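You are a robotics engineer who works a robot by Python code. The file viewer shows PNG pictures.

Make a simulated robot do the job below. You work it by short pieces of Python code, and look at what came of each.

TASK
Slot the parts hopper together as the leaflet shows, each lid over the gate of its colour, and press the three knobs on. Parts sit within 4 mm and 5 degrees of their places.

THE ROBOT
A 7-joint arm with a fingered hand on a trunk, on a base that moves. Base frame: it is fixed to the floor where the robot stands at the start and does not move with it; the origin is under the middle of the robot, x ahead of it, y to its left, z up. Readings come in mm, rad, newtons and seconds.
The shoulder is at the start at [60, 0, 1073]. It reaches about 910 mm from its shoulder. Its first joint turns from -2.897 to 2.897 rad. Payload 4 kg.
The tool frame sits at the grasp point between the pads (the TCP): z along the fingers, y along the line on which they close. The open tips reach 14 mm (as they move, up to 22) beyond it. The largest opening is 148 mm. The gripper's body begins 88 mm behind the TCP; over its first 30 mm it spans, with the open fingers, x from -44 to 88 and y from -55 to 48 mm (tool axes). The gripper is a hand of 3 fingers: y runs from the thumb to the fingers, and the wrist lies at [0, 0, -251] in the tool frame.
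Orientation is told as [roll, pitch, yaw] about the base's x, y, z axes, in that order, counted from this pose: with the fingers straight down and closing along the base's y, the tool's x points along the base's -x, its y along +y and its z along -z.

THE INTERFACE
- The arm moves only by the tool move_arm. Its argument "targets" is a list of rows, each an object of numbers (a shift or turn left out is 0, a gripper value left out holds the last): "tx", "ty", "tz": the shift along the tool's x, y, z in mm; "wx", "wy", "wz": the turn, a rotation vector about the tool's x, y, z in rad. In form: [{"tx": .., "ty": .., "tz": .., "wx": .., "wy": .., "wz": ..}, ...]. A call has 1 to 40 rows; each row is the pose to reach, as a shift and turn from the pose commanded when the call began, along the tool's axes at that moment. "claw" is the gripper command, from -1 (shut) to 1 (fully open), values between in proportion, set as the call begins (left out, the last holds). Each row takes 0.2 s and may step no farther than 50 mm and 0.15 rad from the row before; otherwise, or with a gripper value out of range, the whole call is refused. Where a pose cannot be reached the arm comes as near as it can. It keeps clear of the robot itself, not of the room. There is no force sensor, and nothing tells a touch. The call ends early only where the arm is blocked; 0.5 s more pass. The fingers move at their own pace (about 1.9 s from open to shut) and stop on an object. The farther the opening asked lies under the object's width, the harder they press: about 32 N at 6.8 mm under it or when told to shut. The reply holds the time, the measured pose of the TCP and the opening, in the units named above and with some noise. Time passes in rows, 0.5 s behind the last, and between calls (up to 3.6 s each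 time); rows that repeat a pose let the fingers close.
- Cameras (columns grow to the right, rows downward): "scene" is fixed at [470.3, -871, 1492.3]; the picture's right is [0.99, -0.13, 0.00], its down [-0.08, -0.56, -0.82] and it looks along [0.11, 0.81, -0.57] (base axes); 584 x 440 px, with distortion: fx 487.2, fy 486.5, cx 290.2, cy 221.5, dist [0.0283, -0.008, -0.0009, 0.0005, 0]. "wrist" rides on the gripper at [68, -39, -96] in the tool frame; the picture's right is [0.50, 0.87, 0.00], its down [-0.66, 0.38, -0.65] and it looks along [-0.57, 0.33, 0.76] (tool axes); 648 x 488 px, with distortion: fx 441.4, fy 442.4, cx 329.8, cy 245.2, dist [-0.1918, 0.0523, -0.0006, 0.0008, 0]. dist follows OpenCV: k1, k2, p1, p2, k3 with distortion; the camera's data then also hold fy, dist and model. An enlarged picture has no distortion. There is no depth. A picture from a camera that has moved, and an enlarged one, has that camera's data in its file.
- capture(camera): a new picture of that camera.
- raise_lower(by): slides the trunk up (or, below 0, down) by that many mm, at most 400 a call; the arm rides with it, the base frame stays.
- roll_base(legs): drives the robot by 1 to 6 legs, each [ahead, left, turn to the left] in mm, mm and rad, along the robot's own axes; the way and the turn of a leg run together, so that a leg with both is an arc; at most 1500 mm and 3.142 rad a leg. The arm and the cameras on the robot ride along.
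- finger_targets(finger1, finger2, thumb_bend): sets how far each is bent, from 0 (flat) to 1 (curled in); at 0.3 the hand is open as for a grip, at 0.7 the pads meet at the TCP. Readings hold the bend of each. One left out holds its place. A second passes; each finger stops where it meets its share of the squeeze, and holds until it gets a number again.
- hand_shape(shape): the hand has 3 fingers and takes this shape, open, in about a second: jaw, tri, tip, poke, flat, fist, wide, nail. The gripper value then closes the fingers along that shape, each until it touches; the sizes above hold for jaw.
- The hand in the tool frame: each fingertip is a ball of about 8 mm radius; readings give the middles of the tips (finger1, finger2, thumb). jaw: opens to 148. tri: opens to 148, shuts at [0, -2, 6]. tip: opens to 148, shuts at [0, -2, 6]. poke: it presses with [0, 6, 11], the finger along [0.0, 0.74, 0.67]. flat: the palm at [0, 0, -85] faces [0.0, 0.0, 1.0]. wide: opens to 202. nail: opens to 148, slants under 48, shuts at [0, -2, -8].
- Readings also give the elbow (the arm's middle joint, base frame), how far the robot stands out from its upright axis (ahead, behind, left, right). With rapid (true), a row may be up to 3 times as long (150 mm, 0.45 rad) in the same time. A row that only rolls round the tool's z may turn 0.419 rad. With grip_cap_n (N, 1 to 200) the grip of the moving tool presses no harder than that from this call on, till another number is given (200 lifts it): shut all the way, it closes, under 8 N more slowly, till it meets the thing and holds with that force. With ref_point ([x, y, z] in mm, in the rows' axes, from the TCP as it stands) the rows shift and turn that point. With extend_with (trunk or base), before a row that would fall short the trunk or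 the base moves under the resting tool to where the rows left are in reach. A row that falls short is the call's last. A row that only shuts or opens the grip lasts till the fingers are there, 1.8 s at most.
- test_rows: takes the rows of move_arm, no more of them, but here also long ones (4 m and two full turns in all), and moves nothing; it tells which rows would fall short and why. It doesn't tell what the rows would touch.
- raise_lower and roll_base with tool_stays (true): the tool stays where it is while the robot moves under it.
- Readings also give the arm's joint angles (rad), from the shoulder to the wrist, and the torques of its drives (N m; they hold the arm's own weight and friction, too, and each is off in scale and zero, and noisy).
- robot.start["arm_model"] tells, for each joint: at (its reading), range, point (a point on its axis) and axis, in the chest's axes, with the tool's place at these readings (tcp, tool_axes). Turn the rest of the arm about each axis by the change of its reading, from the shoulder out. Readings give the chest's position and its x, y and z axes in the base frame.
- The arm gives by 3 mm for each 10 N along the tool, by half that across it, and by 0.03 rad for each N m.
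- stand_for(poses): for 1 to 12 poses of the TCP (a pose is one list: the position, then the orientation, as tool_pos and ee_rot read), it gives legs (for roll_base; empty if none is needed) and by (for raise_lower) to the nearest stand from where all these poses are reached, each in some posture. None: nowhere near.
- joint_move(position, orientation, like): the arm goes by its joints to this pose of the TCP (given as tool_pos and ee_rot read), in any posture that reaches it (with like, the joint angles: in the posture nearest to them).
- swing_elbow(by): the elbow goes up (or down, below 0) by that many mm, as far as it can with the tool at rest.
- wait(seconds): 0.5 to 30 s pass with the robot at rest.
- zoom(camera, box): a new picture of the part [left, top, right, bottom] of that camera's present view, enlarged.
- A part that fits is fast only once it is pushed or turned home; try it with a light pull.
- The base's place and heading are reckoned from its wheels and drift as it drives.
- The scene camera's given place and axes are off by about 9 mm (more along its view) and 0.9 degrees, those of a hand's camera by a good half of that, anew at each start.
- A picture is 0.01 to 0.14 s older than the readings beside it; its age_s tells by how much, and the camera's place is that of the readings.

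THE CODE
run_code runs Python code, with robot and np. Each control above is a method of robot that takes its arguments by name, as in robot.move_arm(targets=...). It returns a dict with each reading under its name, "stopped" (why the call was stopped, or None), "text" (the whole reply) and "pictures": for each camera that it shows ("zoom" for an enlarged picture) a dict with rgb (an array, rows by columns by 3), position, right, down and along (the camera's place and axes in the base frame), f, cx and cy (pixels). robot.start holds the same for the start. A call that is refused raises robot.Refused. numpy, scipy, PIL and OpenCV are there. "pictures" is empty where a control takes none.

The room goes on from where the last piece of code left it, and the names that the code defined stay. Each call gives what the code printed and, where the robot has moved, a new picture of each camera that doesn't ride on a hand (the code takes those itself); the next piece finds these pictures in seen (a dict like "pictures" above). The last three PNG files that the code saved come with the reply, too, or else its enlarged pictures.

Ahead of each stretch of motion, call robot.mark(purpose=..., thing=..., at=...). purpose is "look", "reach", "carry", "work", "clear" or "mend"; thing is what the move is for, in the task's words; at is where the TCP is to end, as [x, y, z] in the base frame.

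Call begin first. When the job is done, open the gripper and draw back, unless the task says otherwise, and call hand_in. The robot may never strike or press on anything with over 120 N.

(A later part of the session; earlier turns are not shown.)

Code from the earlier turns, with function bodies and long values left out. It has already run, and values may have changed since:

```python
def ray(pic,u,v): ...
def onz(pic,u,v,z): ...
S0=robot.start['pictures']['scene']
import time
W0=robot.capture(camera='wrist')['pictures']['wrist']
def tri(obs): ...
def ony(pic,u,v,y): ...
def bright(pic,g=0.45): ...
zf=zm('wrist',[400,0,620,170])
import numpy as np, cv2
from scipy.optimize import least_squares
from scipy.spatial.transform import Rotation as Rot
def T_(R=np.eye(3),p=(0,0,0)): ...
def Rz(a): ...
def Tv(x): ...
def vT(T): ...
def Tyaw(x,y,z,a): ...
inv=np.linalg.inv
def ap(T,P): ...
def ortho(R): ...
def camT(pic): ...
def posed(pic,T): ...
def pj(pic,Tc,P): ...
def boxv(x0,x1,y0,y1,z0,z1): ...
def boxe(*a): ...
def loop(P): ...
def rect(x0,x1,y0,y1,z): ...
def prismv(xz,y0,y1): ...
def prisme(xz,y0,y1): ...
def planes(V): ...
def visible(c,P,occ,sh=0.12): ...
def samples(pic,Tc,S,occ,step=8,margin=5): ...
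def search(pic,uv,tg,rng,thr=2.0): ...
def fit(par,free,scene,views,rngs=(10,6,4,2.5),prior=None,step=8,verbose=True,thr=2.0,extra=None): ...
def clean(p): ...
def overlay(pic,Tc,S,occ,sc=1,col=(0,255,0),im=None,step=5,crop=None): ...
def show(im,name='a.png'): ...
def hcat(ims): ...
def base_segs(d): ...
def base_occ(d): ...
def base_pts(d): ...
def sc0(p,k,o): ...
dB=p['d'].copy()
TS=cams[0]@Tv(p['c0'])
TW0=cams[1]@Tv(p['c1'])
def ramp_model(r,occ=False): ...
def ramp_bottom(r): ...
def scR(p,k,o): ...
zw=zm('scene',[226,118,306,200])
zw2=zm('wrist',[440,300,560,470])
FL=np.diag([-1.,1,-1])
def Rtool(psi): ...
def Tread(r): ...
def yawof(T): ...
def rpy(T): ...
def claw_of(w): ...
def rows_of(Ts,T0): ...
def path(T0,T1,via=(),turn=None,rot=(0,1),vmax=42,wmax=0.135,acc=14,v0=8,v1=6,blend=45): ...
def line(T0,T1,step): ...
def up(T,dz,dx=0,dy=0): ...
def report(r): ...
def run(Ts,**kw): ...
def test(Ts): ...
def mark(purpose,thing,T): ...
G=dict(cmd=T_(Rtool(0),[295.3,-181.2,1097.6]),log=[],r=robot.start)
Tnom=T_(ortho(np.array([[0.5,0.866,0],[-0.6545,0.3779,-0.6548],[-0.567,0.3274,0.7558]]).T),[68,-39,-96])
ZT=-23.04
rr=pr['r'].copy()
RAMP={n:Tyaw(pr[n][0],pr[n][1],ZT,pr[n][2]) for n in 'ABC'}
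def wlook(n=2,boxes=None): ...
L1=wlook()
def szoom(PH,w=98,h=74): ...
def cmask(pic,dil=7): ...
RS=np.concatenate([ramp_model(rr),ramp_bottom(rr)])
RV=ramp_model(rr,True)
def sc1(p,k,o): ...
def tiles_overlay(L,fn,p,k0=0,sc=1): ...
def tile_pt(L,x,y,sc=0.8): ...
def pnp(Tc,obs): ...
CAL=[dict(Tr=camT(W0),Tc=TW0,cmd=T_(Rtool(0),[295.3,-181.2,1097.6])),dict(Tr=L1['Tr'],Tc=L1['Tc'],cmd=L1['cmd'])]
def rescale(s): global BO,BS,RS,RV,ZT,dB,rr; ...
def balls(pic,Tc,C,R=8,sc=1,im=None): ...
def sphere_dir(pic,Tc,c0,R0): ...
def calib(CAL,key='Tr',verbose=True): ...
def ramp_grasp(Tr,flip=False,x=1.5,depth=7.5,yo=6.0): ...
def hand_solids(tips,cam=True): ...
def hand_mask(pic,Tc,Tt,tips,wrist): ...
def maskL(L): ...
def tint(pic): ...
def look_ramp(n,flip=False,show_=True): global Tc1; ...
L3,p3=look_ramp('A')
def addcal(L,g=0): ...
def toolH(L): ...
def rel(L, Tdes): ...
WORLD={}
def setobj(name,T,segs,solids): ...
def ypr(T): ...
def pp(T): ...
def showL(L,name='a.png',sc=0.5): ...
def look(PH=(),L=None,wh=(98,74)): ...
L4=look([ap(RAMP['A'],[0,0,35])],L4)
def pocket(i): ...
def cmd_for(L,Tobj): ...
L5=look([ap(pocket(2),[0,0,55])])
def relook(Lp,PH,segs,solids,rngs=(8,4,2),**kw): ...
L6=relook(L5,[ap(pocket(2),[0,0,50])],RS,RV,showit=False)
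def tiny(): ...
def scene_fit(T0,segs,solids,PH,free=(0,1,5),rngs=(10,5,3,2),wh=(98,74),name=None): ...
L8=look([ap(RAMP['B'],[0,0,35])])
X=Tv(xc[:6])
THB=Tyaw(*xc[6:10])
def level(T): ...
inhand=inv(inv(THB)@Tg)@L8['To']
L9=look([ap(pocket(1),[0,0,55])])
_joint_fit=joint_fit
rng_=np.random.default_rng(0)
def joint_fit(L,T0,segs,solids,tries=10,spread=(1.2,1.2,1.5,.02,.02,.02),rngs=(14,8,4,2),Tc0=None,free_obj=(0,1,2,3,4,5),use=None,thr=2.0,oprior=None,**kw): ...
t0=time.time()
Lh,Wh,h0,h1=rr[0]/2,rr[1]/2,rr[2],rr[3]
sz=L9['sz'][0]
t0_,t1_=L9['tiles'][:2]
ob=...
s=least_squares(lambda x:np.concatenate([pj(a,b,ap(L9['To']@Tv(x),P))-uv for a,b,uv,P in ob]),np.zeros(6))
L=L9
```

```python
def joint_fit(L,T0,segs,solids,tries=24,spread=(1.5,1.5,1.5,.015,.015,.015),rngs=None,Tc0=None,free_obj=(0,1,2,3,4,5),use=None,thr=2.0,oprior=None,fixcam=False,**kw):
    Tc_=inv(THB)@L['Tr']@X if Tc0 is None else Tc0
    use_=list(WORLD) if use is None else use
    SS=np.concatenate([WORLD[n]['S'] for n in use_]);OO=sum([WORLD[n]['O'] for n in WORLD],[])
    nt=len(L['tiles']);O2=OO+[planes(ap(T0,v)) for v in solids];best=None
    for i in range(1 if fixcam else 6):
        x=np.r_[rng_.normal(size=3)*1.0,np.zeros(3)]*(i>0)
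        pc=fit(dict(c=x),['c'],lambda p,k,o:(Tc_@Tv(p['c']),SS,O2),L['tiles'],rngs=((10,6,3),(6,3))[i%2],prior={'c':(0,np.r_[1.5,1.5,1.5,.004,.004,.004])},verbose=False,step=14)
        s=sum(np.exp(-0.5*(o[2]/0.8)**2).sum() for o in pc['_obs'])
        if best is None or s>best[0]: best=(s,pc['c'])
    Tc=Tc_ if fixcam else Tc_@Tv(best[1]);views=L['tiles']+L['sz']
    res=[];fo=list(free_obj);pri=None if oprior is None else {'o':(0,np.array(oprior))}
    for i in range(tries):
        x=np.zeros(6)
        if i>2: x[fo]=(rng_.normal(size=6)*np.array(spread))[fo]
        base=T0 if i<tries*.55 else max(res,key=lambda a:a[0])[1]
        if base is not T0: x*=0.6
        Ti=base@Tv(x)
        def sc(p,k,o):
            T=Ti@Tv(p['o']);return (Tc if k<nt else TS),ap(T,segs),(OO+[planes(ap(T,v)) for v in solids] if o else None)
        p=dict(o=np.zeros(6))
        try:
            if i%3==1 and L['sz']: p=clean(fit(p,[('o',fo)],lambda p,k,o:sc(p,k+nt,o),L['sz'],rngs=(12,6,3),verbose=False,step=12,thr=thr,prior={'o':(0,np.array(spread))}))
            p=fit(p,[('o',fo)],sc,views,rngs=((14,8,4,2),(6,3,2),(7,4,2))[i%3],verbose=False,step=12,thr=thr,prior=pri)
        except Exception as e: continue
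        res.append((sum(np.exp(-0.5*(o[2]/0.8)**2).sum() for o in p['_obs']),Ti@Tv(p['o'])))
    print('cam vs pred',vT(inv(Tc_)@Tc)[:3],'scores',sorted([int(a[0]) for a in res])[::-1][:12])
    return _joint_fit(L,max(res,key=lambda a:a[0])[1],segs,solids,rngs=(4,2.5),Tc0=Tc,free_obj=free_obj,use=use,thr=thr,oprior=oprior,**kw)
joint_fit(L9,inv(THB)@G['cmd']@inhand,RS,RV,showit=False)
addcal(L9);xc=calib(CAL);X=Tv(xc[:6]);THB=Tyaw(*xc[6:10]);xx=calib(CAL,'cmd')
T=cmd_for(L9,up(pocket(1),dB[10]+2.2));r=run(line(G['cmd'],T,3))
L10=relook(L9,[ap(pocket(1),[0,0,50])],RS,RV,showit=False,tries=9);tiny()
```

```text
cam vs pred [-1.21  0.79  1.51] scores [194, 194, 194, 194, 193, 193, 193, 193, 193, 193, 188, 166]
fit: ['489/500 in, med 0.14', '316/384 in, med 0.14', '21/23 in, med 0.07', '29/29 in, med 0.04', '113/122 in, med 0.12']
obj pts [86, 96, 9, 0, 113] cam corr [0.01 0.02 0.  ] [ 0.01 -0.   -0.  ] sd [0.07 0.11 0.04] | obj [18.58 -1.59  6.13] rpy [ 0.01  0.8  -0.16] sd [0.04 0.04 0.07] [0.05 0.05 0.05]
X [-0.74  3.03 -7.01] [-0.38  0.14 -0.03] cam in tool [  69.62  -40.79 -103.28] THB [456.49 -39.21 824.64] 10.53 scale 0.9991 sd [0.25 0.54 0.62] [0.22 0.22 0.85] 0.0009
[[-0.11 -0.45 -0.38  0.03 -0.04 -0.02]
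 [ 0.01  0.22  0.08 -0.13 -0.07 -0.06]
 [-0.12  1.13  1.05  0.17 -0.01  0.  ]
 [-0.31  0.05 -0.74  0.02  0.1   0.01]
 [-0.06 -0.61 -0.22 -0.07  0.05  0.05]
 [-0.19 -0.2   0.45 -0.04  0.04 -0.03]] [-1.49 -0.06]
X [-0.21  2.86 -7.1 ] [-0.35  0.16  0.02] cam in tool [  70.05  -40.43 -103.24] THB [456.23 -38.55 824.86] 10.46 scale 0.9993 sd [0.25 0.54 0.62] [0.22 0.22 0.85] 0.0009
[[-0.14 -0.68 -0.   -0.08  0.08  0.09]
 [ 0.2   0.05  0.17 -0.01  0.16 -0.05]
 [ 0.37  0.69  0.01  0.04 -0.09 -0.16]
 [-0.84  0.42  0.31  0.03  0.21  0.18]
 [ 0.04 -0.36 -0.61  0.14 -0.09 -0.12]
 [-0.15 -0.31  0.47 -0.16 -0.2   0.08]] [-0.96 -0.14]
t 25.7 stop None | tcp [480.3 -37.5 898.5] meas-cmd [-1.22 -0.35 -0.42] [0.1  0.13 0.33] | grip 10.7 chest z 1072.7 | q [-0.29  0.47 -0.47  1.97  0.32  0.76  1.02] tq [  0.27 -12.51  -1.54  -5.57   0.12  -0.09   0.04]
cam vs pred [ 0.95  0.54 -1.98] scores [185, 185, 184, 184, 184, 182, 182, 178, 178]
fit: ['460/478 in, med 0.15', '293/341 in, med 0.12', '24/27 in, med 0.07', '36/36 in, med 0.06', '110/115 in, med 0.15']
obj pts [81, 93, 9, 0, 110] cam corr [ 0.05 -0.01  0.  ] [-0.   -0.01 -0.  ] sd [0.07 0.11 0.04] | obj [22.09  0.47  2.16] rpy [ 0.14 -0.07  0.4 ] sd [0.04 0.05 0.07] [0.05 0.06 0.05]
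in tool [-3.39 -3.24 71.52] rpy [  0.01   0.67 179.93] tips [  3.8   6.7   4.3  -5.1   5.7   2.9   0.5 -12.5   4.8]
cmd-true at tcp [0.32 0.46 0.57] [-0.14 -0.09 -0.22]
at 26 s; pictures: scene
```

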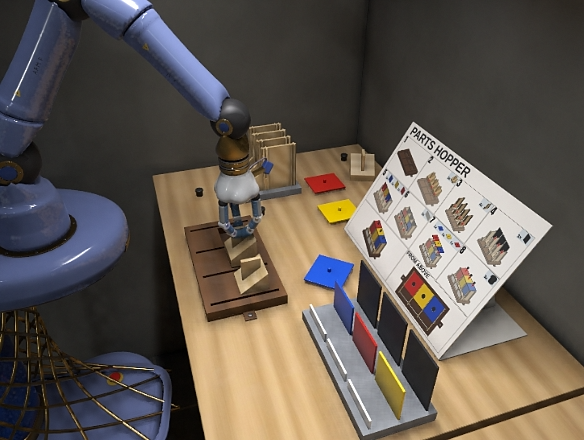

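```python
def corner_err(To,Tt,pts):
    e=ap(inv(Tt)@To,pts)-np.array(pts,float);return abs(e[:,0]).max(),abs(e[:,1]).max(),e[:,2].min()
RC=ramp_bottom(rr)[:,0]
addcal(L10)
T=cmd_for(L10,up(pocket(1),dB[10]+1.2));r=run([T])
L11=relook(L10,[ap(pocket(1),[0,0,50])],RS,RV,showit=False,tries=6);e=corner_err(L11['To'],pocket(1),RC);print(e)
if e[0]<0.42 and e[1]<0.5:
    T=cmd_for(L11,up(pocket(1),-0.8));mark('carry','ramp',T);T1=up(G['cmd'],-4)
    r=run(line(G['cmd'],T1,2)+line(T1,T,4.5))
    L12=relook(L11,[ap(pocket(1),[0,0,40])],ramp_model(rr),RV,tries=6,showit=False)
tiny()
```

```text
t 26.2 stop None | tcp [482.2 -37.2 897.7] meas-cmd [ 0.14  0.17 -0.26] [0.29 0.22 0.28] | grip 10.7 chest z 1072.7 | q [-0.3   0.48 -0.47  1.96  0.32  0.76  1.03] tq [  0.65 -12.7   -1.8   -5.46   0.04   0.01   0.08]
cam vs pred [-1.42 -0.64  0.2 ] scores [171, 170, 170, 169, 169, 169]
fit: ['450/475 in, med 0.16', '243/307 in, med 0.14', '24/27 in, med 0.07', '34/34 in, med 0.05', '105/112 in, med 0.14']
obj pts [74, 75, 9, 0, 105] cam corr [-0.01 -0.01 -0.  ] [-0.  0. -0.] sd [0.08 0.11 0.04] | obj [23.75  0.78  1.65] rpy [ 0.26 -0.28 -0.07] sd [0.06 0.05 0.08] [0.05 0.07 0.06]
in tool [-3.24 -3.35 71.61] rpy [ -0.11   0.49 179.94] tips [  3.8   6.7   4.3  -5.1   5.7   2.9   0.5 -12.5   4.8]
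cmd-true at tcp [-0.52 -0.18  0.04] [-0.31 -0.02 -0.16]
(np.float64(1.276793722001198), np.float64(0.8135509327200339), np.float64(19.274168413911493))
at 26 s; pictures: scene
```

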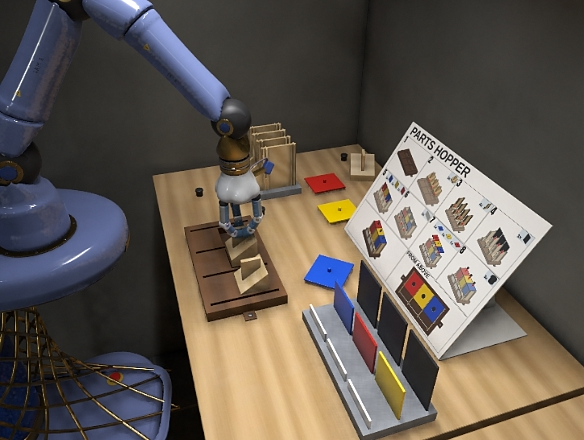

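```python
def dwell(s=0.5):
    r=robot.wait(seconds=s);G['r']=r;report(r);return r
def dev(L):
    D=THB@toolH(L);return np.r_[D[:3,3]-L['cmd'][:3,3],Rot.from_matrix(D[:3,:3]@L['cmd'][:3,:3].T).as_rotvec(degrees=True)]
dwell(0.6)
L12=relook(L11,[ap(pocket(1),[0,0,50])],RS,RV,showit=False,tries=6)
for n,L in [('1',L1),('3',L3),('4',L4),('5',L5),('6',L6),('8',L8),('9',L9),('10',L10),('11',L11),('12',L12)]:
    print(n,dev(L),np.array(L['r']['joint angles'])*1000)
tiny()
```

```text
t 26.8 stop None | tcp [482.1 -37.3 897.7] meas-cmd [ 0.04  0.07 -0.26] [0.29 0.22 0.28] | grip 10.7 chest z 1072.7 | q [-0.3   0.48 -0.47  1.96  0.32  0.76  1.03] tq [  0.46 -13.17  -1.87  -5.28   0.02  -0.05   0.07]
cam vs pred [ 0.01 -0.01  0.06] scores [181, 181, 181, 181, 181, 174]
fit: ['456/474 in, med 0.16', '287/329 in, med 0.11', '24/27 in, med 0.07', '34/34 in, med 0.04', '105/112 in, med 0.14']
obj pts [80, 94, 9, 0, 105] cam corr [-0.    0.01  0.01] [ 0. -0.  0.] sd [0.08 0.11 0.04] | obj [23.62  0.75  1.59] rpy [ 0.31 -0.28 -0.1 ] sd [0.04 0.05 0.07] [0.05 0.06 0.05]
in tool [-3.23 -3.4  71.61] rpy [ -0.15   0.5  179.95] tips [  3.8   6.7   4.3  -5.1   5.7   2.9   0.5 -12.5   4.8]
cmd-true at tcp [-0.39 -0.07  0.1 ] [-0.31 -0.01 -0.14]
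1 [-0.21 -1.29 -0.51  0.09  0.15  0.03] [  613.   571.     5.  1604.    -2.   970. -2951.]
3 [-0.44 -0.61 -0.27  0.02  0.14  0.18] [  866.   764.   211.  1368.  -171.  1028. -2902.]
4 [-0.27 -0.02 -0.54  0.01 -0.02 -0.1 ] [  866.   812.   206.  1379.  -178.   967. -2894.]
5 [ 0.03 -0.01  0.2  -0.14 -0.02  0.1 ] [  396.   492.   178.  1847.  -126.   810. -1918.]
6 [ 0.36 -0.39 -0.2   0.21  0.26  0.04] [  394.   501.   175.  1861.  -127.   778. -1902.]
8 [-1.   -0.68 -0.17 -0.17  0.1   0.07] [    2.   778.   178.  1330.  -148.  1047. -1367.]
9 [ 0.23 -0.67 -0.53 -0.05  0.13 -0.15] [-304.  471. -483. 1960.  302.  782. 1037.]
10 [-0.32 -0.46 -0.57  0.14  0.09  0.22] [-295.  475. -471. 1969.  316.  757. 1019.]
11 [ 0.52  0.18 -0.04  0.31  0.02  0.16] [-297.  478. -473. 1963.  318.  759. 1028.]
12 [ 0.39  0.07 -0.1   0.31  0.01  0.14] [-297.  478. -473. 1963.  318.  759. 1028.]
at 27 s; pictures: scene
```

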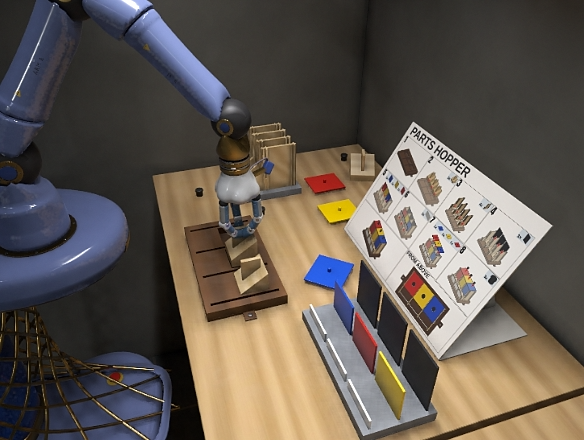

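```python
def corner_pose(Tt,cl,off,roll,pitch):
    """object pose whose local point cl lies at its place in Tt plus off, tilted by roll/pitch (deg) in Tt's axes"""
    R=Rot.from_euler('xyz',[roll,pitch,0],degrees=True).as_matrix();cl=np.array(cl,float)
    return Tt@T_(R,cl+np.array(off,float)-R@cl)
def ramp_in(L,i,su=-1,sv=-1,tilt=2.3,first=2):
    Tt=pocket(i);d=dB[10];cl=[su*rr[0]/2,sv*rr[1]/2,0];s=np.array([su,sv,0.]);z=np.array([0,0,1.])
    K=lambda o,h,t:cmd_for(L,corner_pose(Tt,cl,s*o+z*(d+h),-sv*tilt*t,su*tilt*t))
    A_=K(-1.3,0.3,1);Ts=line(G['cmd'],A_,np.linalg.norm(A_[:3,3]-G['cmd'][:3,3])/first+.01)
    Ts+=[K(-1.3,-1.9,1),K(0.0,-2.1,1),K(.7,-2.2,1),K(.7,-2.8,.5),K(.5,-3.8,.1),K(.2,-6.5,0)]
    return Ts+line(Ts[-1],K(0,-d-0.8,0),4.5)
Ts=ramp_in(L12,1);mark('carry','ramp',Ts[-1]);r=run(Ts)
L13=look([ap(pocket(1),[0,0,40])]);joint_fit(L13,pocket(1),ramp_model(rr),RV,tries=9)
```

```text
t 29.3 stop None | tcp [481.5 -37.6 878.1] meas-cmd [0.1  0.36 0.44] [-0.06 -0.31 -0.06] | grip 10.7 chest z 1072.7 | q [-0.29  0.52 -0.46  1.98  0.34  0.7   1.02] tq [  0.22 -13.31  -2.09  -4.5   -0.1    0.01   0.08]
cam vs pred [ 0.05 -0.38 -1.13] scores [120, 120, 120, 119, 119, 118, 116, 79, 65]
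fit: ['342/353 in, med 0.14', '251/315 in, med 0.10', '27/30 in, med 0.05', '39/47 in, med 0.22', '74/79 in, med 0.15']
obj pts [43, 59, 8, 0, 74] cam corr [ 0.01  0.01 -0.  ] [ 0. -0. -0.] sd [0.07 0.09 0.03] | obj [ 22.99  -0.12 -18.02] rpy [ 0.2  -0.12 -0.15] sd [0.1  0.09 0.09] [0.09 0.11 0.06]
at 29 s; pictures: scene, a.png
```

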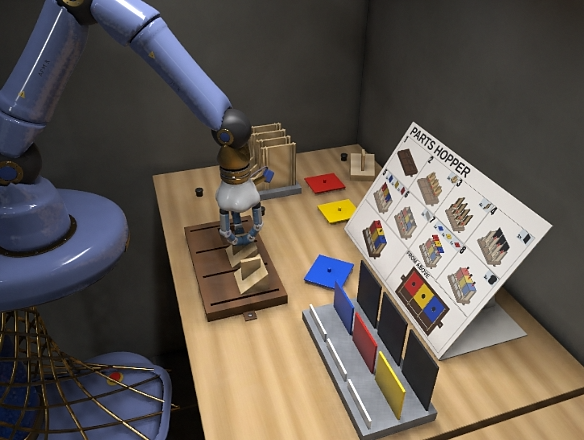

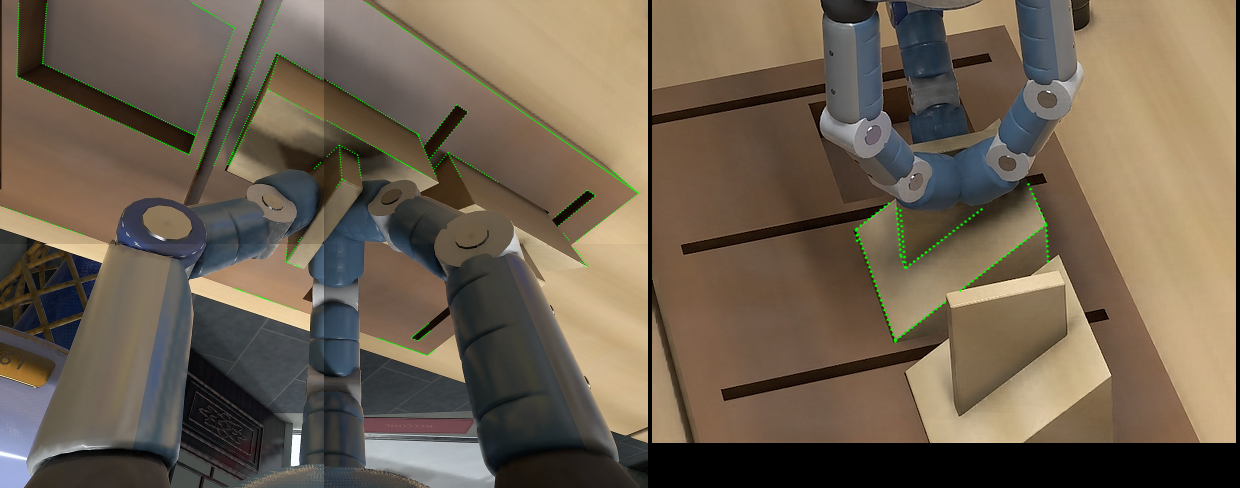

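```python
setobj('rampB',pocket(1),ramp_model(rr),RV)
print([l[1]['stands out'] for l in G['log']][-8:],G['r']['trunk travel left (down, up)'])
W0B=posed(W0,THB@TW0);zfB=posed(zf,THB@TW0);SB=posed(S0,THB@TS)
print('leg corner',[onz(zfB,u/2,v/2,0) for u,v in [(557,345),(517,405),(610,368)]])
print('wall line',[onz(zfB,u/2,v/2,0) for u,v in [(780,270),(700,400),(500,720)]])
print('right leg',[onz(W0B,u/2,v/2,z) for u,v in [(290,8),(305,12)] for z in (0,120)])
for uv in [(153,176),(205,438),(360,145)]: print('table',onz(SB,*uv,801))
for Lx,pt in ((L1,None),(L3,None)):
    pass
f3=posed(L3['full'],THB@L3['Tc']);f13=posed(L13['full'],THB@L13['Tc'])
show(hcat([bright(f3,.6)['rgb'],bright(f13,.6)['rgb'][::-1,::-1]]),'a.png')
RAMP['C']=scene_fit(RAMP['C'],RS,RV,[ap(RAMP['C'],[0,0,35])]);print(pp(THB@RAMP['C']))
```

```text
[[548.0, 285.0, 322.0, 261.0], [676.0, 285.0, 322.0, 261.0], [678.0, 285.0, 322.0, 261.0], [671.0, 285.0, 322.0, 261.0], [565.0, 285.0, 322.0, 261.0], [565.0, 285.0, 322.0, 261.0], [567.0, 285.0, 322.0, 261.0], [566.0, 285.0, 322.0, 261.0]] [-508.0, 82.0]
leg corner [array([282.93, 356.86,   0.  ]), array([316.69, 360.76,   0.  ]), array([276.97, 390.7 ,   0.  ])]
wall line [array([196.25, 431.77,   0.  ]), array([264.03, 446.34,   0.  ]), array([456.98, 485.97,   0.  ])]
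right leg [array([ 654.55, -530.13,    0.  ]), array([ 611.68, -499.4 ,  120.  ]), array([ 650.59, -509.88,    0.  ]), array([ 608.11, -481.16,  120.  ])]
table [245.52 397.85 801.  ]
table [ 400.01 -443.25  801.  ]
table [892.78 512.93 801.  ]
fit: ['147/154 in, med 0.19']
scene fit [447.55 278.09 -23.88] rpy [ 0.    0.   68.08] moved [ 0.25 -0.02  0.  ]
[845.68 315.99 800.76] rpy [ 0.    0.   78.61]
at 29 s; pictures: a.png
```

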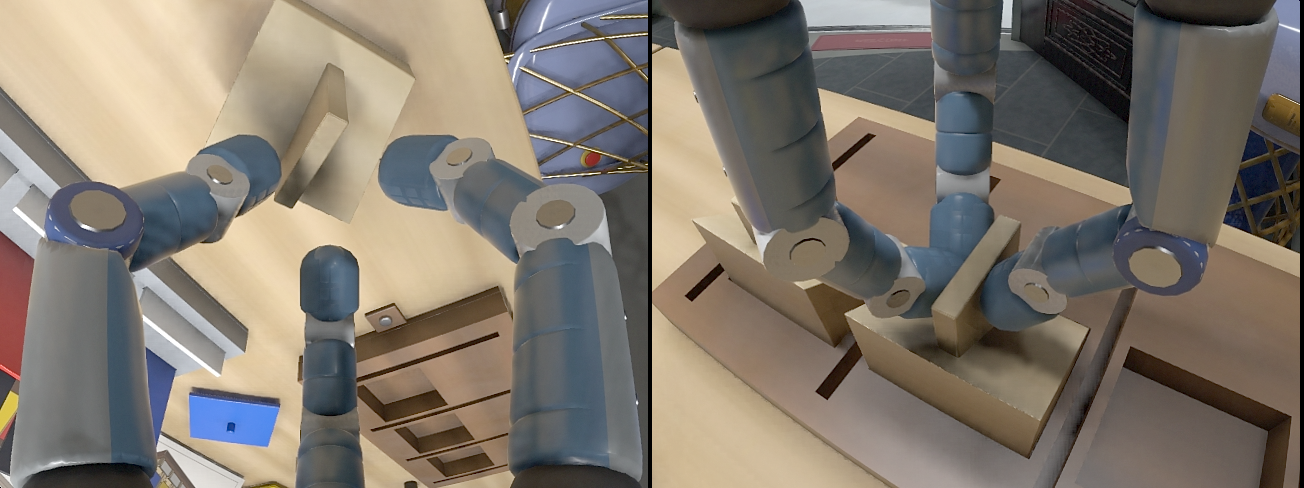

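```python
SH=posed(S0,TS)
bl,br=onz(SH,345,229,ZT+2),onz(SH,441,360,ZT+2);print('leaflet bottom',bl,br)
e=(bl-br)/np.linalg.norm(bl-br)
for b,uv in ((bl,(414,122)),(br,(552,226))):
    d=ray(SH,*uv);t=((b-SH['position'])@e)/(d@e);P=SH['position']+t*d;print('top',P,'B',ap(THB,P),'bottom B',ap(THB,b))
for u,v in [(1020,52),(1130,118),(1014,45)]: print('cabinet',onz(f13,647-(u-652),487-v,0))
for u,v in [(1285,110),(1290,140)]: print('disc',[onz(f13,647-(u-652),487-v,z) for z in (840,860)])
am=robot.start['arm_model'];Q0=np.array(am['at']);AX=np.array(am['axis']);PT=np.array(am['point']);QR=np.array(am['range'])
def fk(q,pts=False):
    T=np.eye(4);P=[]
    for a,p_,d in zip(AX,PT,np.array(q)-Q0):
        P.append(ap(T,p_));R=Rot.from_rotvec(a/np.linalg.norm(a)*d).as_matrix();T=T@T_(R,p_-R@p_)
    T=T@T_(ortho(np.array(am['tool_axes']).T),am['tcp'])
    return (T,np.array(P)) if pts else T
for q4 in (0.035,0.3,0.5,0.7):
    q=Q0.copy();q[3]=q4;T,P=fk(q,True);print(q4,np.linalg.norm(P[5]-P[1]))
print(fk(G['r']['joint angles'])[:3,3]+G['r']['chest position'],G['r']['tool_pos'])
```

```text
leaflet bottom [295.78  48.3  -21.88] [ 297.59 -373.02  -21.88]
top [444.64  48.94 238.8 ] B [ 884.7    90.17 1063.44] bottom B [738.46  62.33 802.76]
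top [ 441.75 -372.4   240.07] B [ 958.87 -324.6  1064.71] bottom B [ 817.24 -351.56  802.76]
cabinet [-1208.9  -1162.34     0.  ]
cabinet [-1022.84  -475.24     0.  ]
cabinet [-1256.59 -1233.95     0.  ]
disc [array([226.21,  20.85, 840.  ]), array([270.74,  20.04, 860.  ])]
disc [array([262.63,  31.01, 840.  ]), array([302.02,  28.77, 860.  ])]
0.035 661.172492907165
0.3 663.5086683094466
0.5 657.5674339718807
0.7 645.0586758630114
[481.81 -37.59 878.1 ] [481.5, -37.6, 878.1]
at 29 s; pictures: none, as the robot has not moved
```

```python
def chestT(r): return T_(ortho(np.array(r['chest axes']).T),r['chest position'])
def ride(fn,**kw):
    r0=G['r'];r=fn(**kw);G['r']=r
    if not kw.get('tool_stays'):
        a=np.arctan2(r['chest axes'][0][1],r['chest axes'][0][0])-np.arctan2(r0['chest axes'][0][1],r0['chest axes'][0][0])
        G['cmd']=T_(Rz(a),r['chest position'])@T_(p=-np.array(r0['chest position']))@G['cmd']
    report(r);print('robot',r['robot x, y, heading'],'chest',r['chest position'],r['trunk travel left (down, up)'])
    if r['stopped']: print(r['text'])
    return r
mark('clear','ramp',up(G['cmd'],76));r=run([G['cmd']],claw=claw_of(34))
r=ride(robot.raise_lower,by=76)
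TgC=THB@ramp_grasp(RAMP['C'],flip=True,yo=3.5,depth=7);print(TgC[:3,3],rpy(TgC))
mark('reach','ramp',TgC)
r=ride(robot.roll_base,legs=[[225,0,0]])
Tp=up(TgC,32);Ts=path(G['cmd'],Tp,via=[[740,150,985],Tp[:3,3]+[0,0,55]],rot=(.05,.85),v1=4,blend=60);test(Ts+[TgC])
show(hcat([robot.capture(camera='scene')['pictures']['scene']['rgb'][:10,:10]]),'z.png')
```

```text
t 30.8 stop None | tcp [481.3 -37.4 877.9] meas-cmd [-0.1   0.56  0.24] [-0.06 -0.31 -0.06] | grip 34.0 chest z 1072.7 | q [-0.29  0.52 -0.46  1.98  0.34  0.7   1.02] tq [  0.5  -13.12  -1.88  -4.91   0.03  -0.01   0.07]
t 32.2 stop None | tcp [481.4 -37.5 952.2] meas-cmd [-0.2   0.36 -2.16] [-0.06 -0.31 -0.06] | grip 33.6 chest z 1149.4 | q [-0.29  0.52 -0.47  1.98  0.34  0.7   1.01] tq [  0.12 -13.35  -2.11  -4.93  -0.07   0.02   0.11]
robot [-3.5, -1.5, 0.001] chest [0.4, 0.4, 1149.4] [-584.0, 6.0]
[849.41 316.77 873.6 ] [   0.      0.   -101.39]
t 34.6 stop None | tcp [705.7 -36.2 954.2] meas-cmd [-1.73  0.17  0.94] [-0.06 -0.31 -0.05] | grip 33.6 chest z 1148.3 | q [-0.29  0.52 -0.47  1.98  0.34  0.7   1.01] tq [  0.54 -13.22  -1.86  -4.55   0.09  -0.13   0.03]
robot [223.4, 3.6, -0.002] chest [226.2, 1.5, 1148.3] [-584.0, 6.0]
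15 rows: every row is in reach
fingertips at the last pose, as now bent (base frame): [[866.0, 334.0, 869.0], [857.0, 293.0, 868.0], [825.0, 321.0, 868.0]]
at 35 s; pictures: scene, z.png
```

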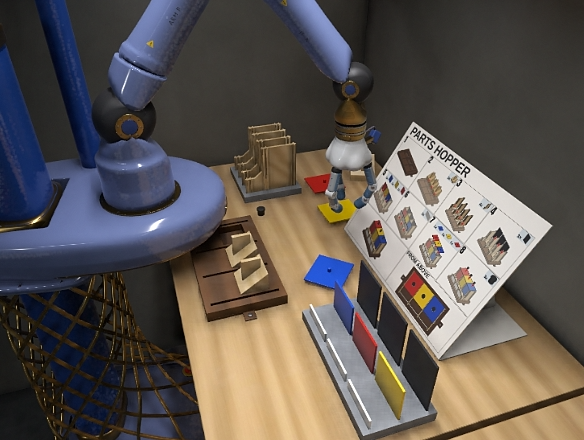

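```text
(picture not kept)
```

```python
def cam_fit(L,Tc_=None,tries=12,sp=2.5,use=None,name=None):
    Tc_=inv(THB)@L['Tr']@X if Tc_ is None else Tc_
    use=list(WORLD) if use is None else use
    SS=np.concatenate([WORLD[n]['S'] for n in use]);OO=sum([WORLD[n]['O'] for n in WORLD],[]);res=[]
    sc=lambda p,k,o:(Tc_@Tv(p['c']),SS,OO)
    for i in range(tries):
        x=np.r_[rng_.normal(size=3)*sp,np.zeros(3)]*(i>1)
        pc=fit(dict(c=x),['c'],sc,L['tiles'],rngs=((12,7,4,2),(6,3,2))[i%2],prior={'c':(0,np.r_[2*sp,2*sp,2*sp,.005,.005,.005])},verbose=False,step=12)
        res.append((sum(np.exp(-0.5*(o[2]/0.8)**2).sum() for o in pc['_obs']),pc))
    s,pc=max(res,key=lambda a:a[0]);L['Tc']=Tc_@Tv(pc['c'])
    print('cam fit scores',sorted([int(a[0]) for a in res])[::-1][:8],'of',sum(len(o[0]) for o in pc['_obs']),'corr',pc['c'][:3],np.degrees(pc['c'][3:]),'sd',np.array(pc['_sd']['c'][:3]))
    if name: show(tiles_overlay(L,sc,pc,sc=.5),name)
    return L['Tc']
def rereg(Ls):
    """hopper frame in the base frame at the present stand, from looks taken here (commanded and read poses averaged)"""
    global THB
    v=[]
    for L in Ls:
        for Tt in (L['cmd'],L['Tr']@inv(Tnom)):
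            Th=toolH(L);v.append((Tt[:3,3],Th[:3,3],(yawof(Tt)-yawof(Th)+np.pi)%(2*np.pi)-np.pi))
    s=least_squares(lambda x:np.concatenate([np.r_[(ap(Tyaw(*x),b)-a)/.6,(x[3]-c)/.002] for a,b,c in v]),[455,-40,825,.18])
    THB=Tyaw(*s.x);print('THB',s.x[:3],'%.2f'%np.degrees(s.x[3]))
THB_0=THB.copy()
L14=look();cam_fit(L14,name='a.png');rereg([L14])
TgC=THB@ramp_grasp(RAMP['C'],flip=True,yo=3.5,depth=7)
Tp=up(TgC,32);Ts=path(G['cmd'],Tp,via=[[740,150,985],Tp[:3,3]+[0,0,55]],rot=(.05,.85),v1=4,blend=60)
r=run(Ts)
L15=look([ap(RAMP['C'],[0,0,35])]);joint_fit(L15,RAMP['C'],RS,RV,free_obj=(0,1,5),tries=9,fixcam=True,name='b.png')
```

```text
cam fit scores [178, 178, 176, 176, 176, 176, 176, 176] of 192 corr [ 1.42  0.16 -2.42] [-0.03 -0.03 -0.08] sd [0.43 0.39 0.31]
THB [455.52 -38.53 823.35] 10.49
t 37.8 stop None | tcp [847.2 315.6 903.1] meas-cmd [-1.51 -1.55 -1.21] [-0.09 -0.16 -0.21] | grip 33.6 chest z 1148.3 | q [-0.55  1.22 -0.12  0.71  0.12  1.22  0.67] tq [  0.47 -22.52  -0.63  -6.48   0.06  -0.06   0.  ]
cam vs pred [ 0. -0.  0.] scores [127, 125, 125, 124, 113, 109, 109, 109, 109]
fit: ['106/116 in, med 0.25', '110/122 in, med 0.18', '0/0 in, med 0.00', '0/0 in, med 0.00', '148/154 in, med 0.23']
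obj pts [106, 110, 0, 0, 148] cam corr [-0.15 -2.62 -0.06] [-0.02 -0.11 -0.02] sd [0.3  0.19 0.21] | obj [447.54 278.06 -23.88] rpy [ 0.    0.   68.13] sd [0.16 0.06 0.  ] []
at 38 s; pictures: scene, a.png, b.png
```

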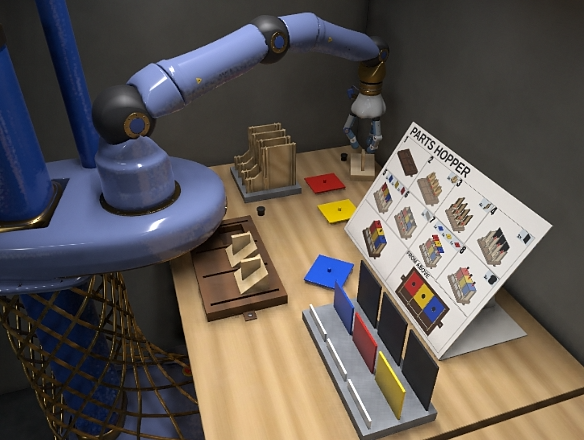

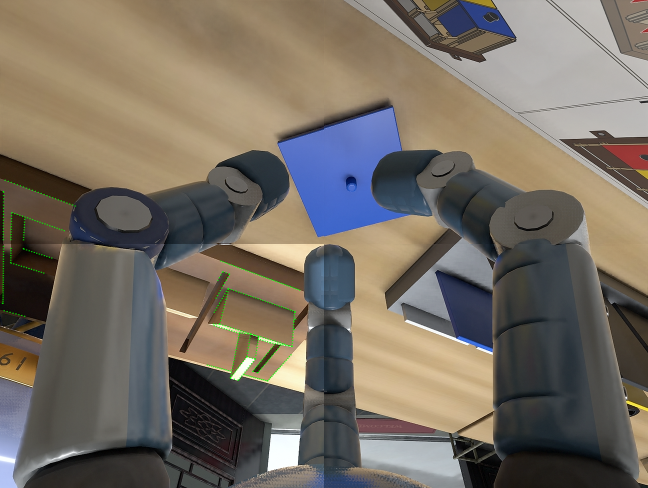

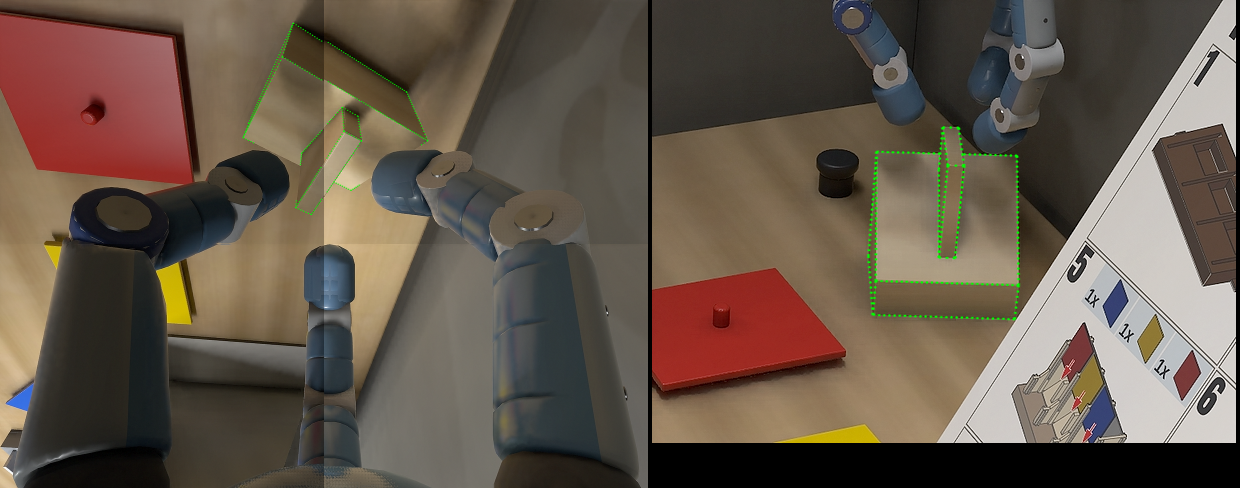

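```python
Tg=level(rel(L15,ramp_grasp(L15['To'],flip=True,yo=3.5,depth=7)));print(Tg[:3,3]-G['cmd'][:3,3])
mark('reach','ramp',Tg);r=run(path(G['cmd'],Tg,vmax=14,acc=5,v1=4))
assert abs(r['tool_pos'][2]-Tg[2,3])<3.5
r=run([Tg],claw=-1);print(r['fingertips'])
inhand=inv(ramp_grasp(np.eye(4),flip=True,yo=3.5,depth=7));inhand[2,3]-=2
Tpre=THB@up(pocket(0),dB[10]+7)@inv(inhand);print(Tpre[:3,3],rpy(Tpre))
Tw=up(Tpre,40,175);c=G['cmd'][:3,3]
Ts=path(G['cmd'],Tw,via=[[c[0],c[1],Tw[2,3]]],rot=(.12,.95),vmax=40,acc=9,v0=5,v1=8,blend=45)
mark('carry','ramp',up(Tpre,-25));r=run(Ts);print(r['fingertips'])
assert r['grip_width']>5
r=ride(robot.roll_base,legs=[[-175,0,0]])
L16=look([ap(pocket(0),[0,0,100])])
joint_fit(L16,inv(THB)@G['cmd']@inhand,RS,RV);print('target',pp(pocket(0)),'in tool',pp(inv(toolH(L16))@L16['To']@T_(FL)));rereg([L16])
```

```text
[  1.3    0.48 -30.04]
t 39.0 stop None | tcp [848.6 317.1 875. ] meas-cmd [-1.42 -0.54  0.73] [-0.12 -0.33  0.02] | grip 33.6 chest z 1148.3 | q [-0.55  1.27 -0.12  0.69  0.12  1.19  0.67] tq [  0.34 -21.42  -0.71  -6.56   0.02   0.05   0.06]
t 40.3 stop None | tcp [848.7 317.4 874.5] meas-cmd [-1.32 -0.24  0.23] [-0.12 -0.33  0.02] | grip 9.0 chest z 1148.3 | q [-0.55  1.27 -0.12  0.68  0.12  1.19  0.67] tq [  0.2  -21.68  -0.78  -6.46   0.06   0.08   0.07]
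[[8.4, 4.7, 7.0], [-12.0, 6.6, 6.6], [0.5, -15.1, 5.9]]
[464.12  47.   901.19] [   0.      0.   -169.51]
t 43.8 stop None | tcp [638.3  47.1 940.8] meas-cmd [-0.82  0.1  -0.39] [-0.15 -0.14 -0.14] | grip 9.6 chest z 1148.3 | q [-0.52  0.4  -0.43  2.23  0.31  0.56  1.24] tq [  0.66 -11.04  -1.45  -4.49  -0.05   0.01   0.04]
[[3.7, 4.4, 4.5], [-5.9, 5.0, 2.4], [-0.1, -12.6, 5.5]]
t 45.6 stop None | tcp [468.1  47.7 940.8] meas-cmd [ 1.02  2.99 -0.09] [-0.27 -0.11 -0.07] | grip 9.6 chest z 1148.0 | q [-0.52  0.41 -0.44  2.22  0.31  0.56  1.24] tq [  0.54 -10.91  -1.36  -4.6    0.01   0.04   0.06]
robot [57.0, -0.6, -0.001] chest [54.5, -0.2, 1148.0] [-584.0, 6.0]
cam vs pred [-1.27 -0.63  0.62] scores [182, 181, 180, 180, 180, 180, 180, 180, 180, 180, 180, 180]
fit: ['244/264 in, med 0.09', '347/446 in, med 0.16', '3/9 in, med 1.19', '34/35 in, med 0.22', '119/134 in, med 0.17']
obj pts [77, 86, 3, 0, 119] cam corr [ 0.17 -0.39 -0.11] [-0.09 -0.03 -0.02] sd [0.16 0.21 0.08] | obj [23.11 85.   44.18] rpy [-0.49  1.33 -1.47] sd [0.05 0.06 0.09] [0.07 0.06 0.06]
target [ 22.52  86.04 -17.92] rpy [0. 0. 0.] in tool [-4.13 -3.24 72.25] rpy [   0.3     1.48 -178.58]
THB [455.62 -40.19 824.38] 10.44
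at 46 s; pictures: scene, a.png
```

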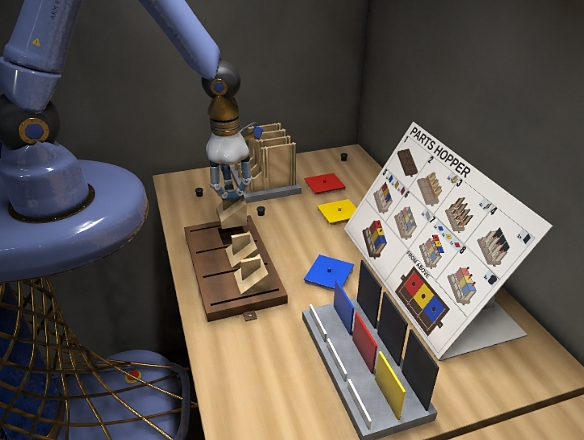

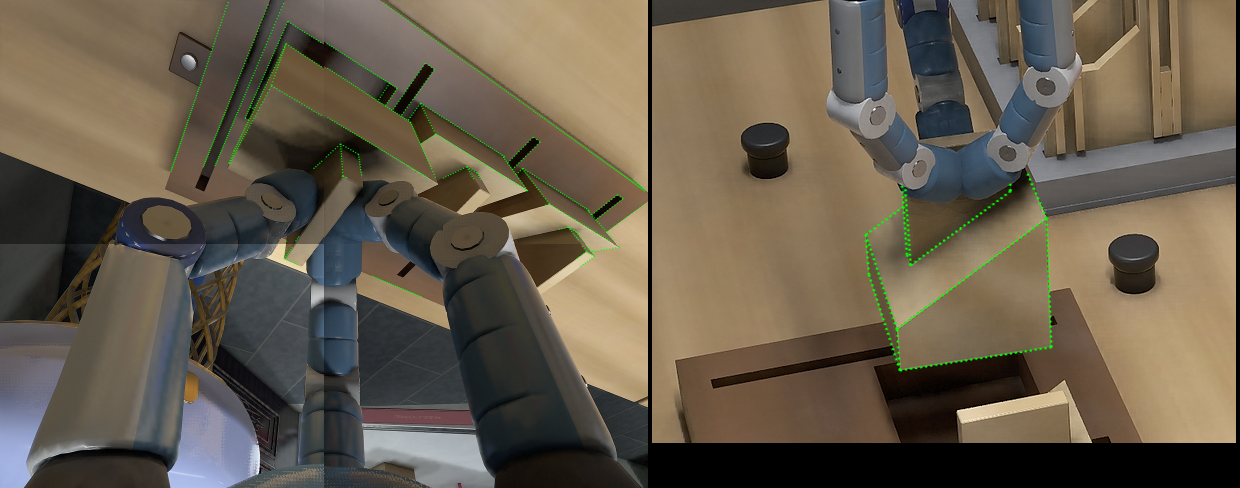

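```python
cl=[-rr[0]/2,-rr[1]/2,0]
T=cmd_for(L16,corner_pose(pocket(0),cl,[1.3,1.3,dB[10]+2.5],2.3,-2.3))
r=run(path(G['cmd'],T,rot=(0,.7),vmax=16,acc=5,v1=3))
L17=relook(L16,[ap(pocket(0),[0,0,50])],RS,RV,showit=False,tries=12)
ce=ap(inv(pocket(0))@L17['To'],cl)-cl;print('corner',ce)
assert 0<ce[0]<3 and 0<ce[1]<3 and ce[2]>dB[10]+.5
Ts=ramp_in(L17,0,first=1);r=run(Ts)
L18=look([ap(pocket(0),[0,0,40])]);joint_fit(L18,pocket(0),ramp_model(rr),RV,tries=9)
```

```text
t 46.9 stop None | tcp [464.9  44.7 900.5] meas-cmd [ 1.55  1.67 -1.12] [-0.11 -0.11 -0.03] | grip 9.6 chest z 1148.0 | q [-0.33  0.47 -0.27  2.3   0.49  0.37  1.  ] tq [  0.89 -11.67  -0.92  -3.42   0.13  -0.12   0.03]
cam vs pred [-1.01 -0.03 -0.63] scores [176, 176, 176, 176, 176, 176, 176, 176, 175, 175, 175, 153]
fit: ['202/227 in, med 0.17', '264/294 in, med 0.25', '16/22 in, med 0.14', '109/125 in, med 0.19', '99/110 in, med 0.14']
obj pts [84, 83, 3, 0, 99] cam corr [-0.01 -0.06 -0.02] [-0.01  0.    0.01] sd [0.14 0.19 0.06] | obj [23.87 87.21  4.48] rpy [ 2.12 -2.05 -0.11] sd [0.04 0.05 0.1 ] [0.07 0.06 0.06]
in tool [-4.34 -3.15 72.27] rpy [   0.45    1.7  -178.45] tips [  3.7   4.4   4.5  -5.9   5.    2.4  -0.1 -12.6   5.5]
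cmd-true at tcp [-0.76 -0.65  0.55] [0.21 0.16 0.01]
corner [ 1.34  1.25 20.12]
t 49.2 stop None | tcp [466.1  44.7 878.2] meas-cmd [ 1.86 -0.11 -0.37] [-0.08 -0.5  -0.1 ] | grip 9.7 chest z 1148.0 | q [-0.37  0.55 -0.28  2.27  0.48  0.35  1.04] tq [  0.8  -11.12  -0.83  -3.11   0.08  -0.03   0.01]
cam vs pred [-0.42 -0.45  0.93] scores [112, 112, 109, 109, 109, 91, 86, 83, 78]
fit: ['204/214 in, med 0.14', '229/250 in, med 0.08', '19/23 in, med 0.22', '98/107 in, med 0.21', '72/77 in, med 0.17']
obj pts [46, 53, 5, 0, 72] cam corr [ 0.03  0.01 -0.01] [ 0.   -0.01 -0.  ] sd [0.13 0.13 0.05] | obj [ 22.42  85.94 -17.96] rpy [ 0.25 -0.16 -0.05] sd [0.12 0.09 0.1 ] [0.1  0.12 0.07]
at 49 s; pictures: scene, a.png
```

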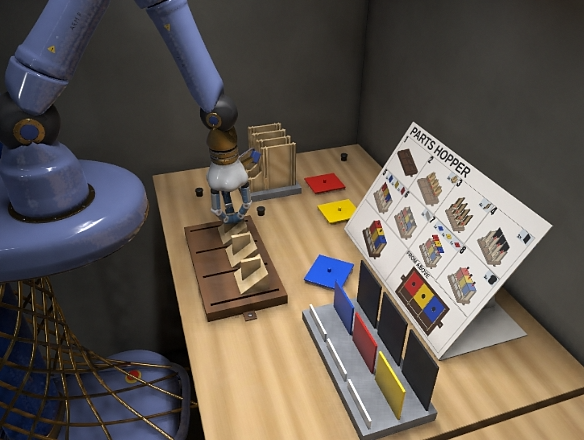

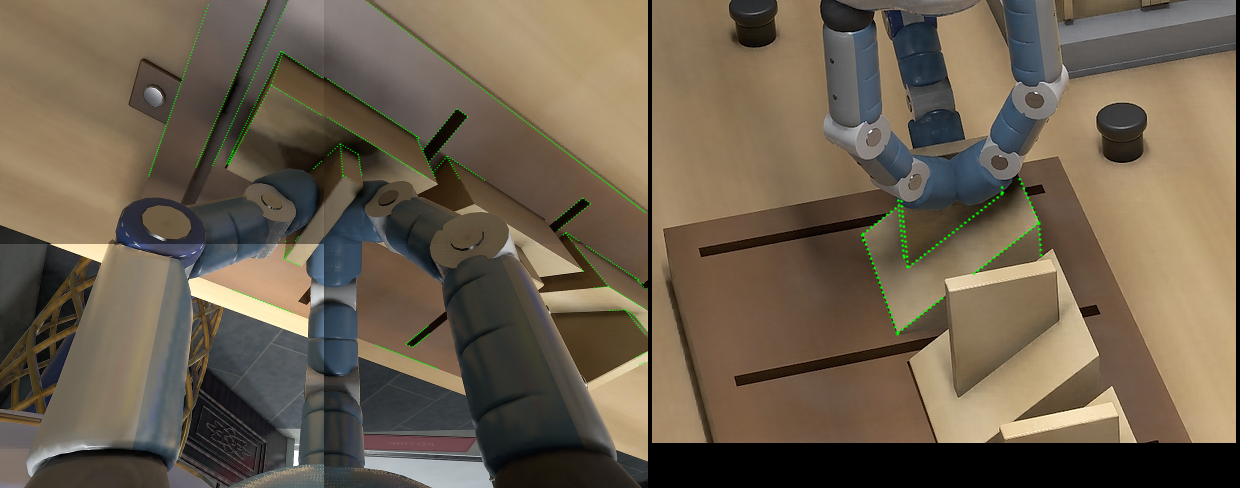

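```python
setobj('rampC',pocket(0),ramp_model(rr),RV);rereg([L16,L17])
zwH=posed(zw,TS);zw2H=posed(zw2,TW0)
c25=lambda x,y:((x+.5)/2.5-.5,(y+.5)/2.5-.5)
for n,a,b in [('top front near',(661,416),(903,787)),('top back near',(1135,346),(627,986)),('top front far',(654,404),(921,791)),('low front near',(454,836),(899,293)),('knee near',(577,815),(822,362)),('slope top near',(672,729),(791,476)),('slope top far',(665,717),(814,480)),('rib1 outer',(687,424),(862,792)),('rib1 far outer',(665,389),(934,803)),('stop outer',(722,823),(712,421)),('rack corner',(440,1073),(783,88)),('rack c2',(1209,939),(406,478))]:
    print(n,*tri([(zwH,c25(*a)),(zw2H,c25(*b))]))
tiny()
```

```text
THB [455.52 -40.52 824.42] 10.44
top front near [145.42 262.47 119.39] [0.37 0.37]
top back near [240.03 261.35 119.6 ] [0.09 0.09]
top front far [145.13 266.33 119.89] [0.17 0.17]
low front near [100.62 262.98  35.23] [0.13 0.13]
knee near [124.9  260.75  36.76] [0.15 0.15]
slope top near [144.9  261.35  52.08] [0.12 0.12]
slope top far [145.16 267.43  51.55] [0.17 0.17]
rib1 outer [148.48 255.05 120.45] [0.1 0.1]
rib1 far outer [148.95 272.32 119.57] [0.13 0.13]
stop outer [151.87 251.66  35.74] [0.77 0.77]
rack corner [ 90.45 242.58  -5.35] [0.01 0.01]
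rack c2 [250.25 242.67  -5.51] [0.27 0.27]
at 49 s; pictures: none, as the robot has not moved
```

```python
for n,uv in [('front bottom',(459,1012)),('low front top',(454,836)),('knee',(577,815)),('slope top',(672,729)),('top front',(661,416)),('top back',(1135,346)),('back bottom',(1131,898))]:
    print(n,ony(zwH,*c25(*uv),261.45))
for n,uv in [('r0 bl',(489,1009)),('r0 br',(506,1007)),('r1 bl',(532,1003)),('r1 br',(549,1001)),('r2 bl',(706,973)),('r2 br',(725,970)),('r3 bl',(749,967)),('r3 br',(767,964)),('r4 bl',(1064,911)),('r4 br',(1082,908)),('r5 bl',(1106,904)),('r5 br',(1123,902)),('stop top',(722,823)),('r2 top',(687,424)),('r2 chamf',(707,434)),('r3 top',(751,414)),('r3 chamf',(733,430)),('r0 top',(478,845))]:
    print(n,ony(zwH,*c25(*uv),255.3))
for uv in [(490,137),(544,224),(601,317),(661,416)]: print(onz(zwH,*c25(*uv),119.6))
tiny()
```

```text
front bottom [ 99.09 261.45  -4.06]
low front top [100.25 261.45  35.99]
knee [125.04 261.45  36.19]
slope top [144.91 261.45  51.89]
top front [145.14 261.45 119.5 ]
top back [240.06 261.45 119.45]
back bottom [240.03 261.45  -4.26]
r0 bl [103.82 255.3   -0.68]
r0 br [107.27 255.3   -0.89]
r1 bl [112.57 255.3   -0.99]
r1 br [116.04 255.3   -1.2 ]
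r2 bl [148.35 255.3   -0.94]
r2 br [152.29 255.3   -0.99]
r3 bl [157.26 255.3   -1.25]
r3 br [161.01 255.3   -1.27]
r4 bl [223.58 255.3   -0.75]
r4 br [227.42 255.3   -0.77]
r5 bl [232.55 255.3   -0.8 ]
r5 br [236.2  255.3   -1.01]
stop top [152.71 255.3   32.7 ]
r2 top [148.54 255.3  120.21]
r2 chamf [152.38 255.3  117.51]
r3 top [161.12 255.3  120.31]
r3 chamf [157.49 255.3  117.53]
r0 top [103.55 255.3   36.77]
[145.69 394.32 119.6 ]
[145.62 350.47 119.6 ]
[145.41 306.03 119.6 ]
[145.08 261.25 119.6 ]
at 49 s; pictures: none, as the robot has not moved
```

```python
wd=np.array([69.75,2.6,120.6,37.2,-45.3,-25.3,52.9,8.6,-60.3,-15.5,59.7,2.55,3.75,33.7,18.4])
def wall_model(w,occ=False,bottom=True):
    Lh,t,H,Hl,xk,xs,Hs,rh,g0,g1,g2,gw,rw,stop,tab=w
    ribs=[(g+s*gw,g+s*(gw+rw),h) for g,h in ((g0,Hl),(g1,H),(g2,H)) for s in (-1,1)]
    if occ:
        V=[boxv(xs,Lh,-t,t,-tab,H),prismv([(xk,-tab),(xs+1,-tab),(xs+1,Hs),(xs,Hs),(xk,Hl)],-t,t),boxv(-Lh,xk+1,-t,t,-tab,Hl),boxv(g1-gw-1,g1+gw+1,-rh,rh,0,stop)]
        for a,b,h in ribs: V.append(prismv([(a,0),(b,0),(b,h),((a+b)/2,h),(a,h-3)],-rh,rh))
        return V
    out=[(-Lh,-tab),(-Lh,Hl),(xk,Hl),(xs,Hs),(xs,H),(Lh,H),(Lh,-tab)]
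    S=[]
    for y in (-t,t):
        P=np.array([[x,y,z] for x,z in out]);S.append(np.stack([P[:-1],P[1:]],1))
        S.append(np.array([[P[-1],P[0]]]) if bottom else np.array([[P[0],P[0]]]))
    S.append(np.array([[[x,-t,z],[x,t,z]] for x,z in out]))
    for a,b,h in ribs:
        for s in (-1,1):
            y=s*rh
            S.append(np.array([[[a,y,0],[a,y,h-3]],[[b,y,0],[b,y,h]],[[a,y,0],[b,y,0]],[[b,s*t,h],[b,y,h]],[[b,s*t,0],[b,y,0]]]))
    return np.concatenate(S)
rackW=boxv(90.45,250.25,242.6,418.6,ZT,-5.4)
def scW(p,k,o):
    S=[];O=[planes(rackW)]
    for i in range(4):
        T=Tyaw(170.3,264.05+44.3*i,-1,0)@Tv(p['w%d'%i]);S.append(ap(T,wall_model(p['w'])))
        if o: O+=[planes(ap(T,v)) for v in wall_model(p['w'],True)]
    return (TS,TW0)[k],np.concatenate(S),O
hand_mask(zw2,Tnom@X,np.eye(4),robot.start['fingertips'],True);zw2['mask'][:]=False
m=np.zeros(zw2['mask'].shape,np.uint8);cv2.fillPoly(m,[np.array([[505,0],[648,0],[648,488],[370,488],[390,410],[470,120]])],1);zw2['mask']=m>0
pw=dict(w=wd,**{'w%d'%i:np.zeros(6) for i in range(4)})
pw=fit(pw,[('w',range(13))]+[('w%d'%i,[0,1,3,5]) for i in range(4)]+[('w0',[2])],scW,[zw,zw2],rngs=(3,2,1.5),step=5,prior={'w':(wd,0.5)})
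print(pw['w']);print([np.r_[pw['w%d'%i][:3],np.degrees(pw['w%d'%i][3:])] for i in range(4)])
show(hcat([overlay(zw,*scW(pw,0,1),sc=2,crop=(90,10,490,443),step=9),overlay(zw2,*scW(pw,1,1),sc=2,crop=(150,20,500,440),step=9)]),'a.png')
```

```text
fit: ['1440/1484 in, med 0.10', '996/1052 in, med 0.13']
[ 69.81   2.98 120.9   36.81 -44.88 -24.91  52.87   7.93 -60.02 -15.09  59.87   2.54   3.9   33.7   18.4 ]
[array([-0.24,  0.08, -0.03,  0.02,  0.  , -0.08]), array([-0.22, -0.11,  0.  ,  0.06,  0.  , -0.03]), array([-0.24, -0.16,  0.  ,  0.26,  0.  ,  0.05]), array([-0.29, -0.55,  0.  ,  0.15,  0.  ,  0.06])]
at 49 s; pictures: a.png
```

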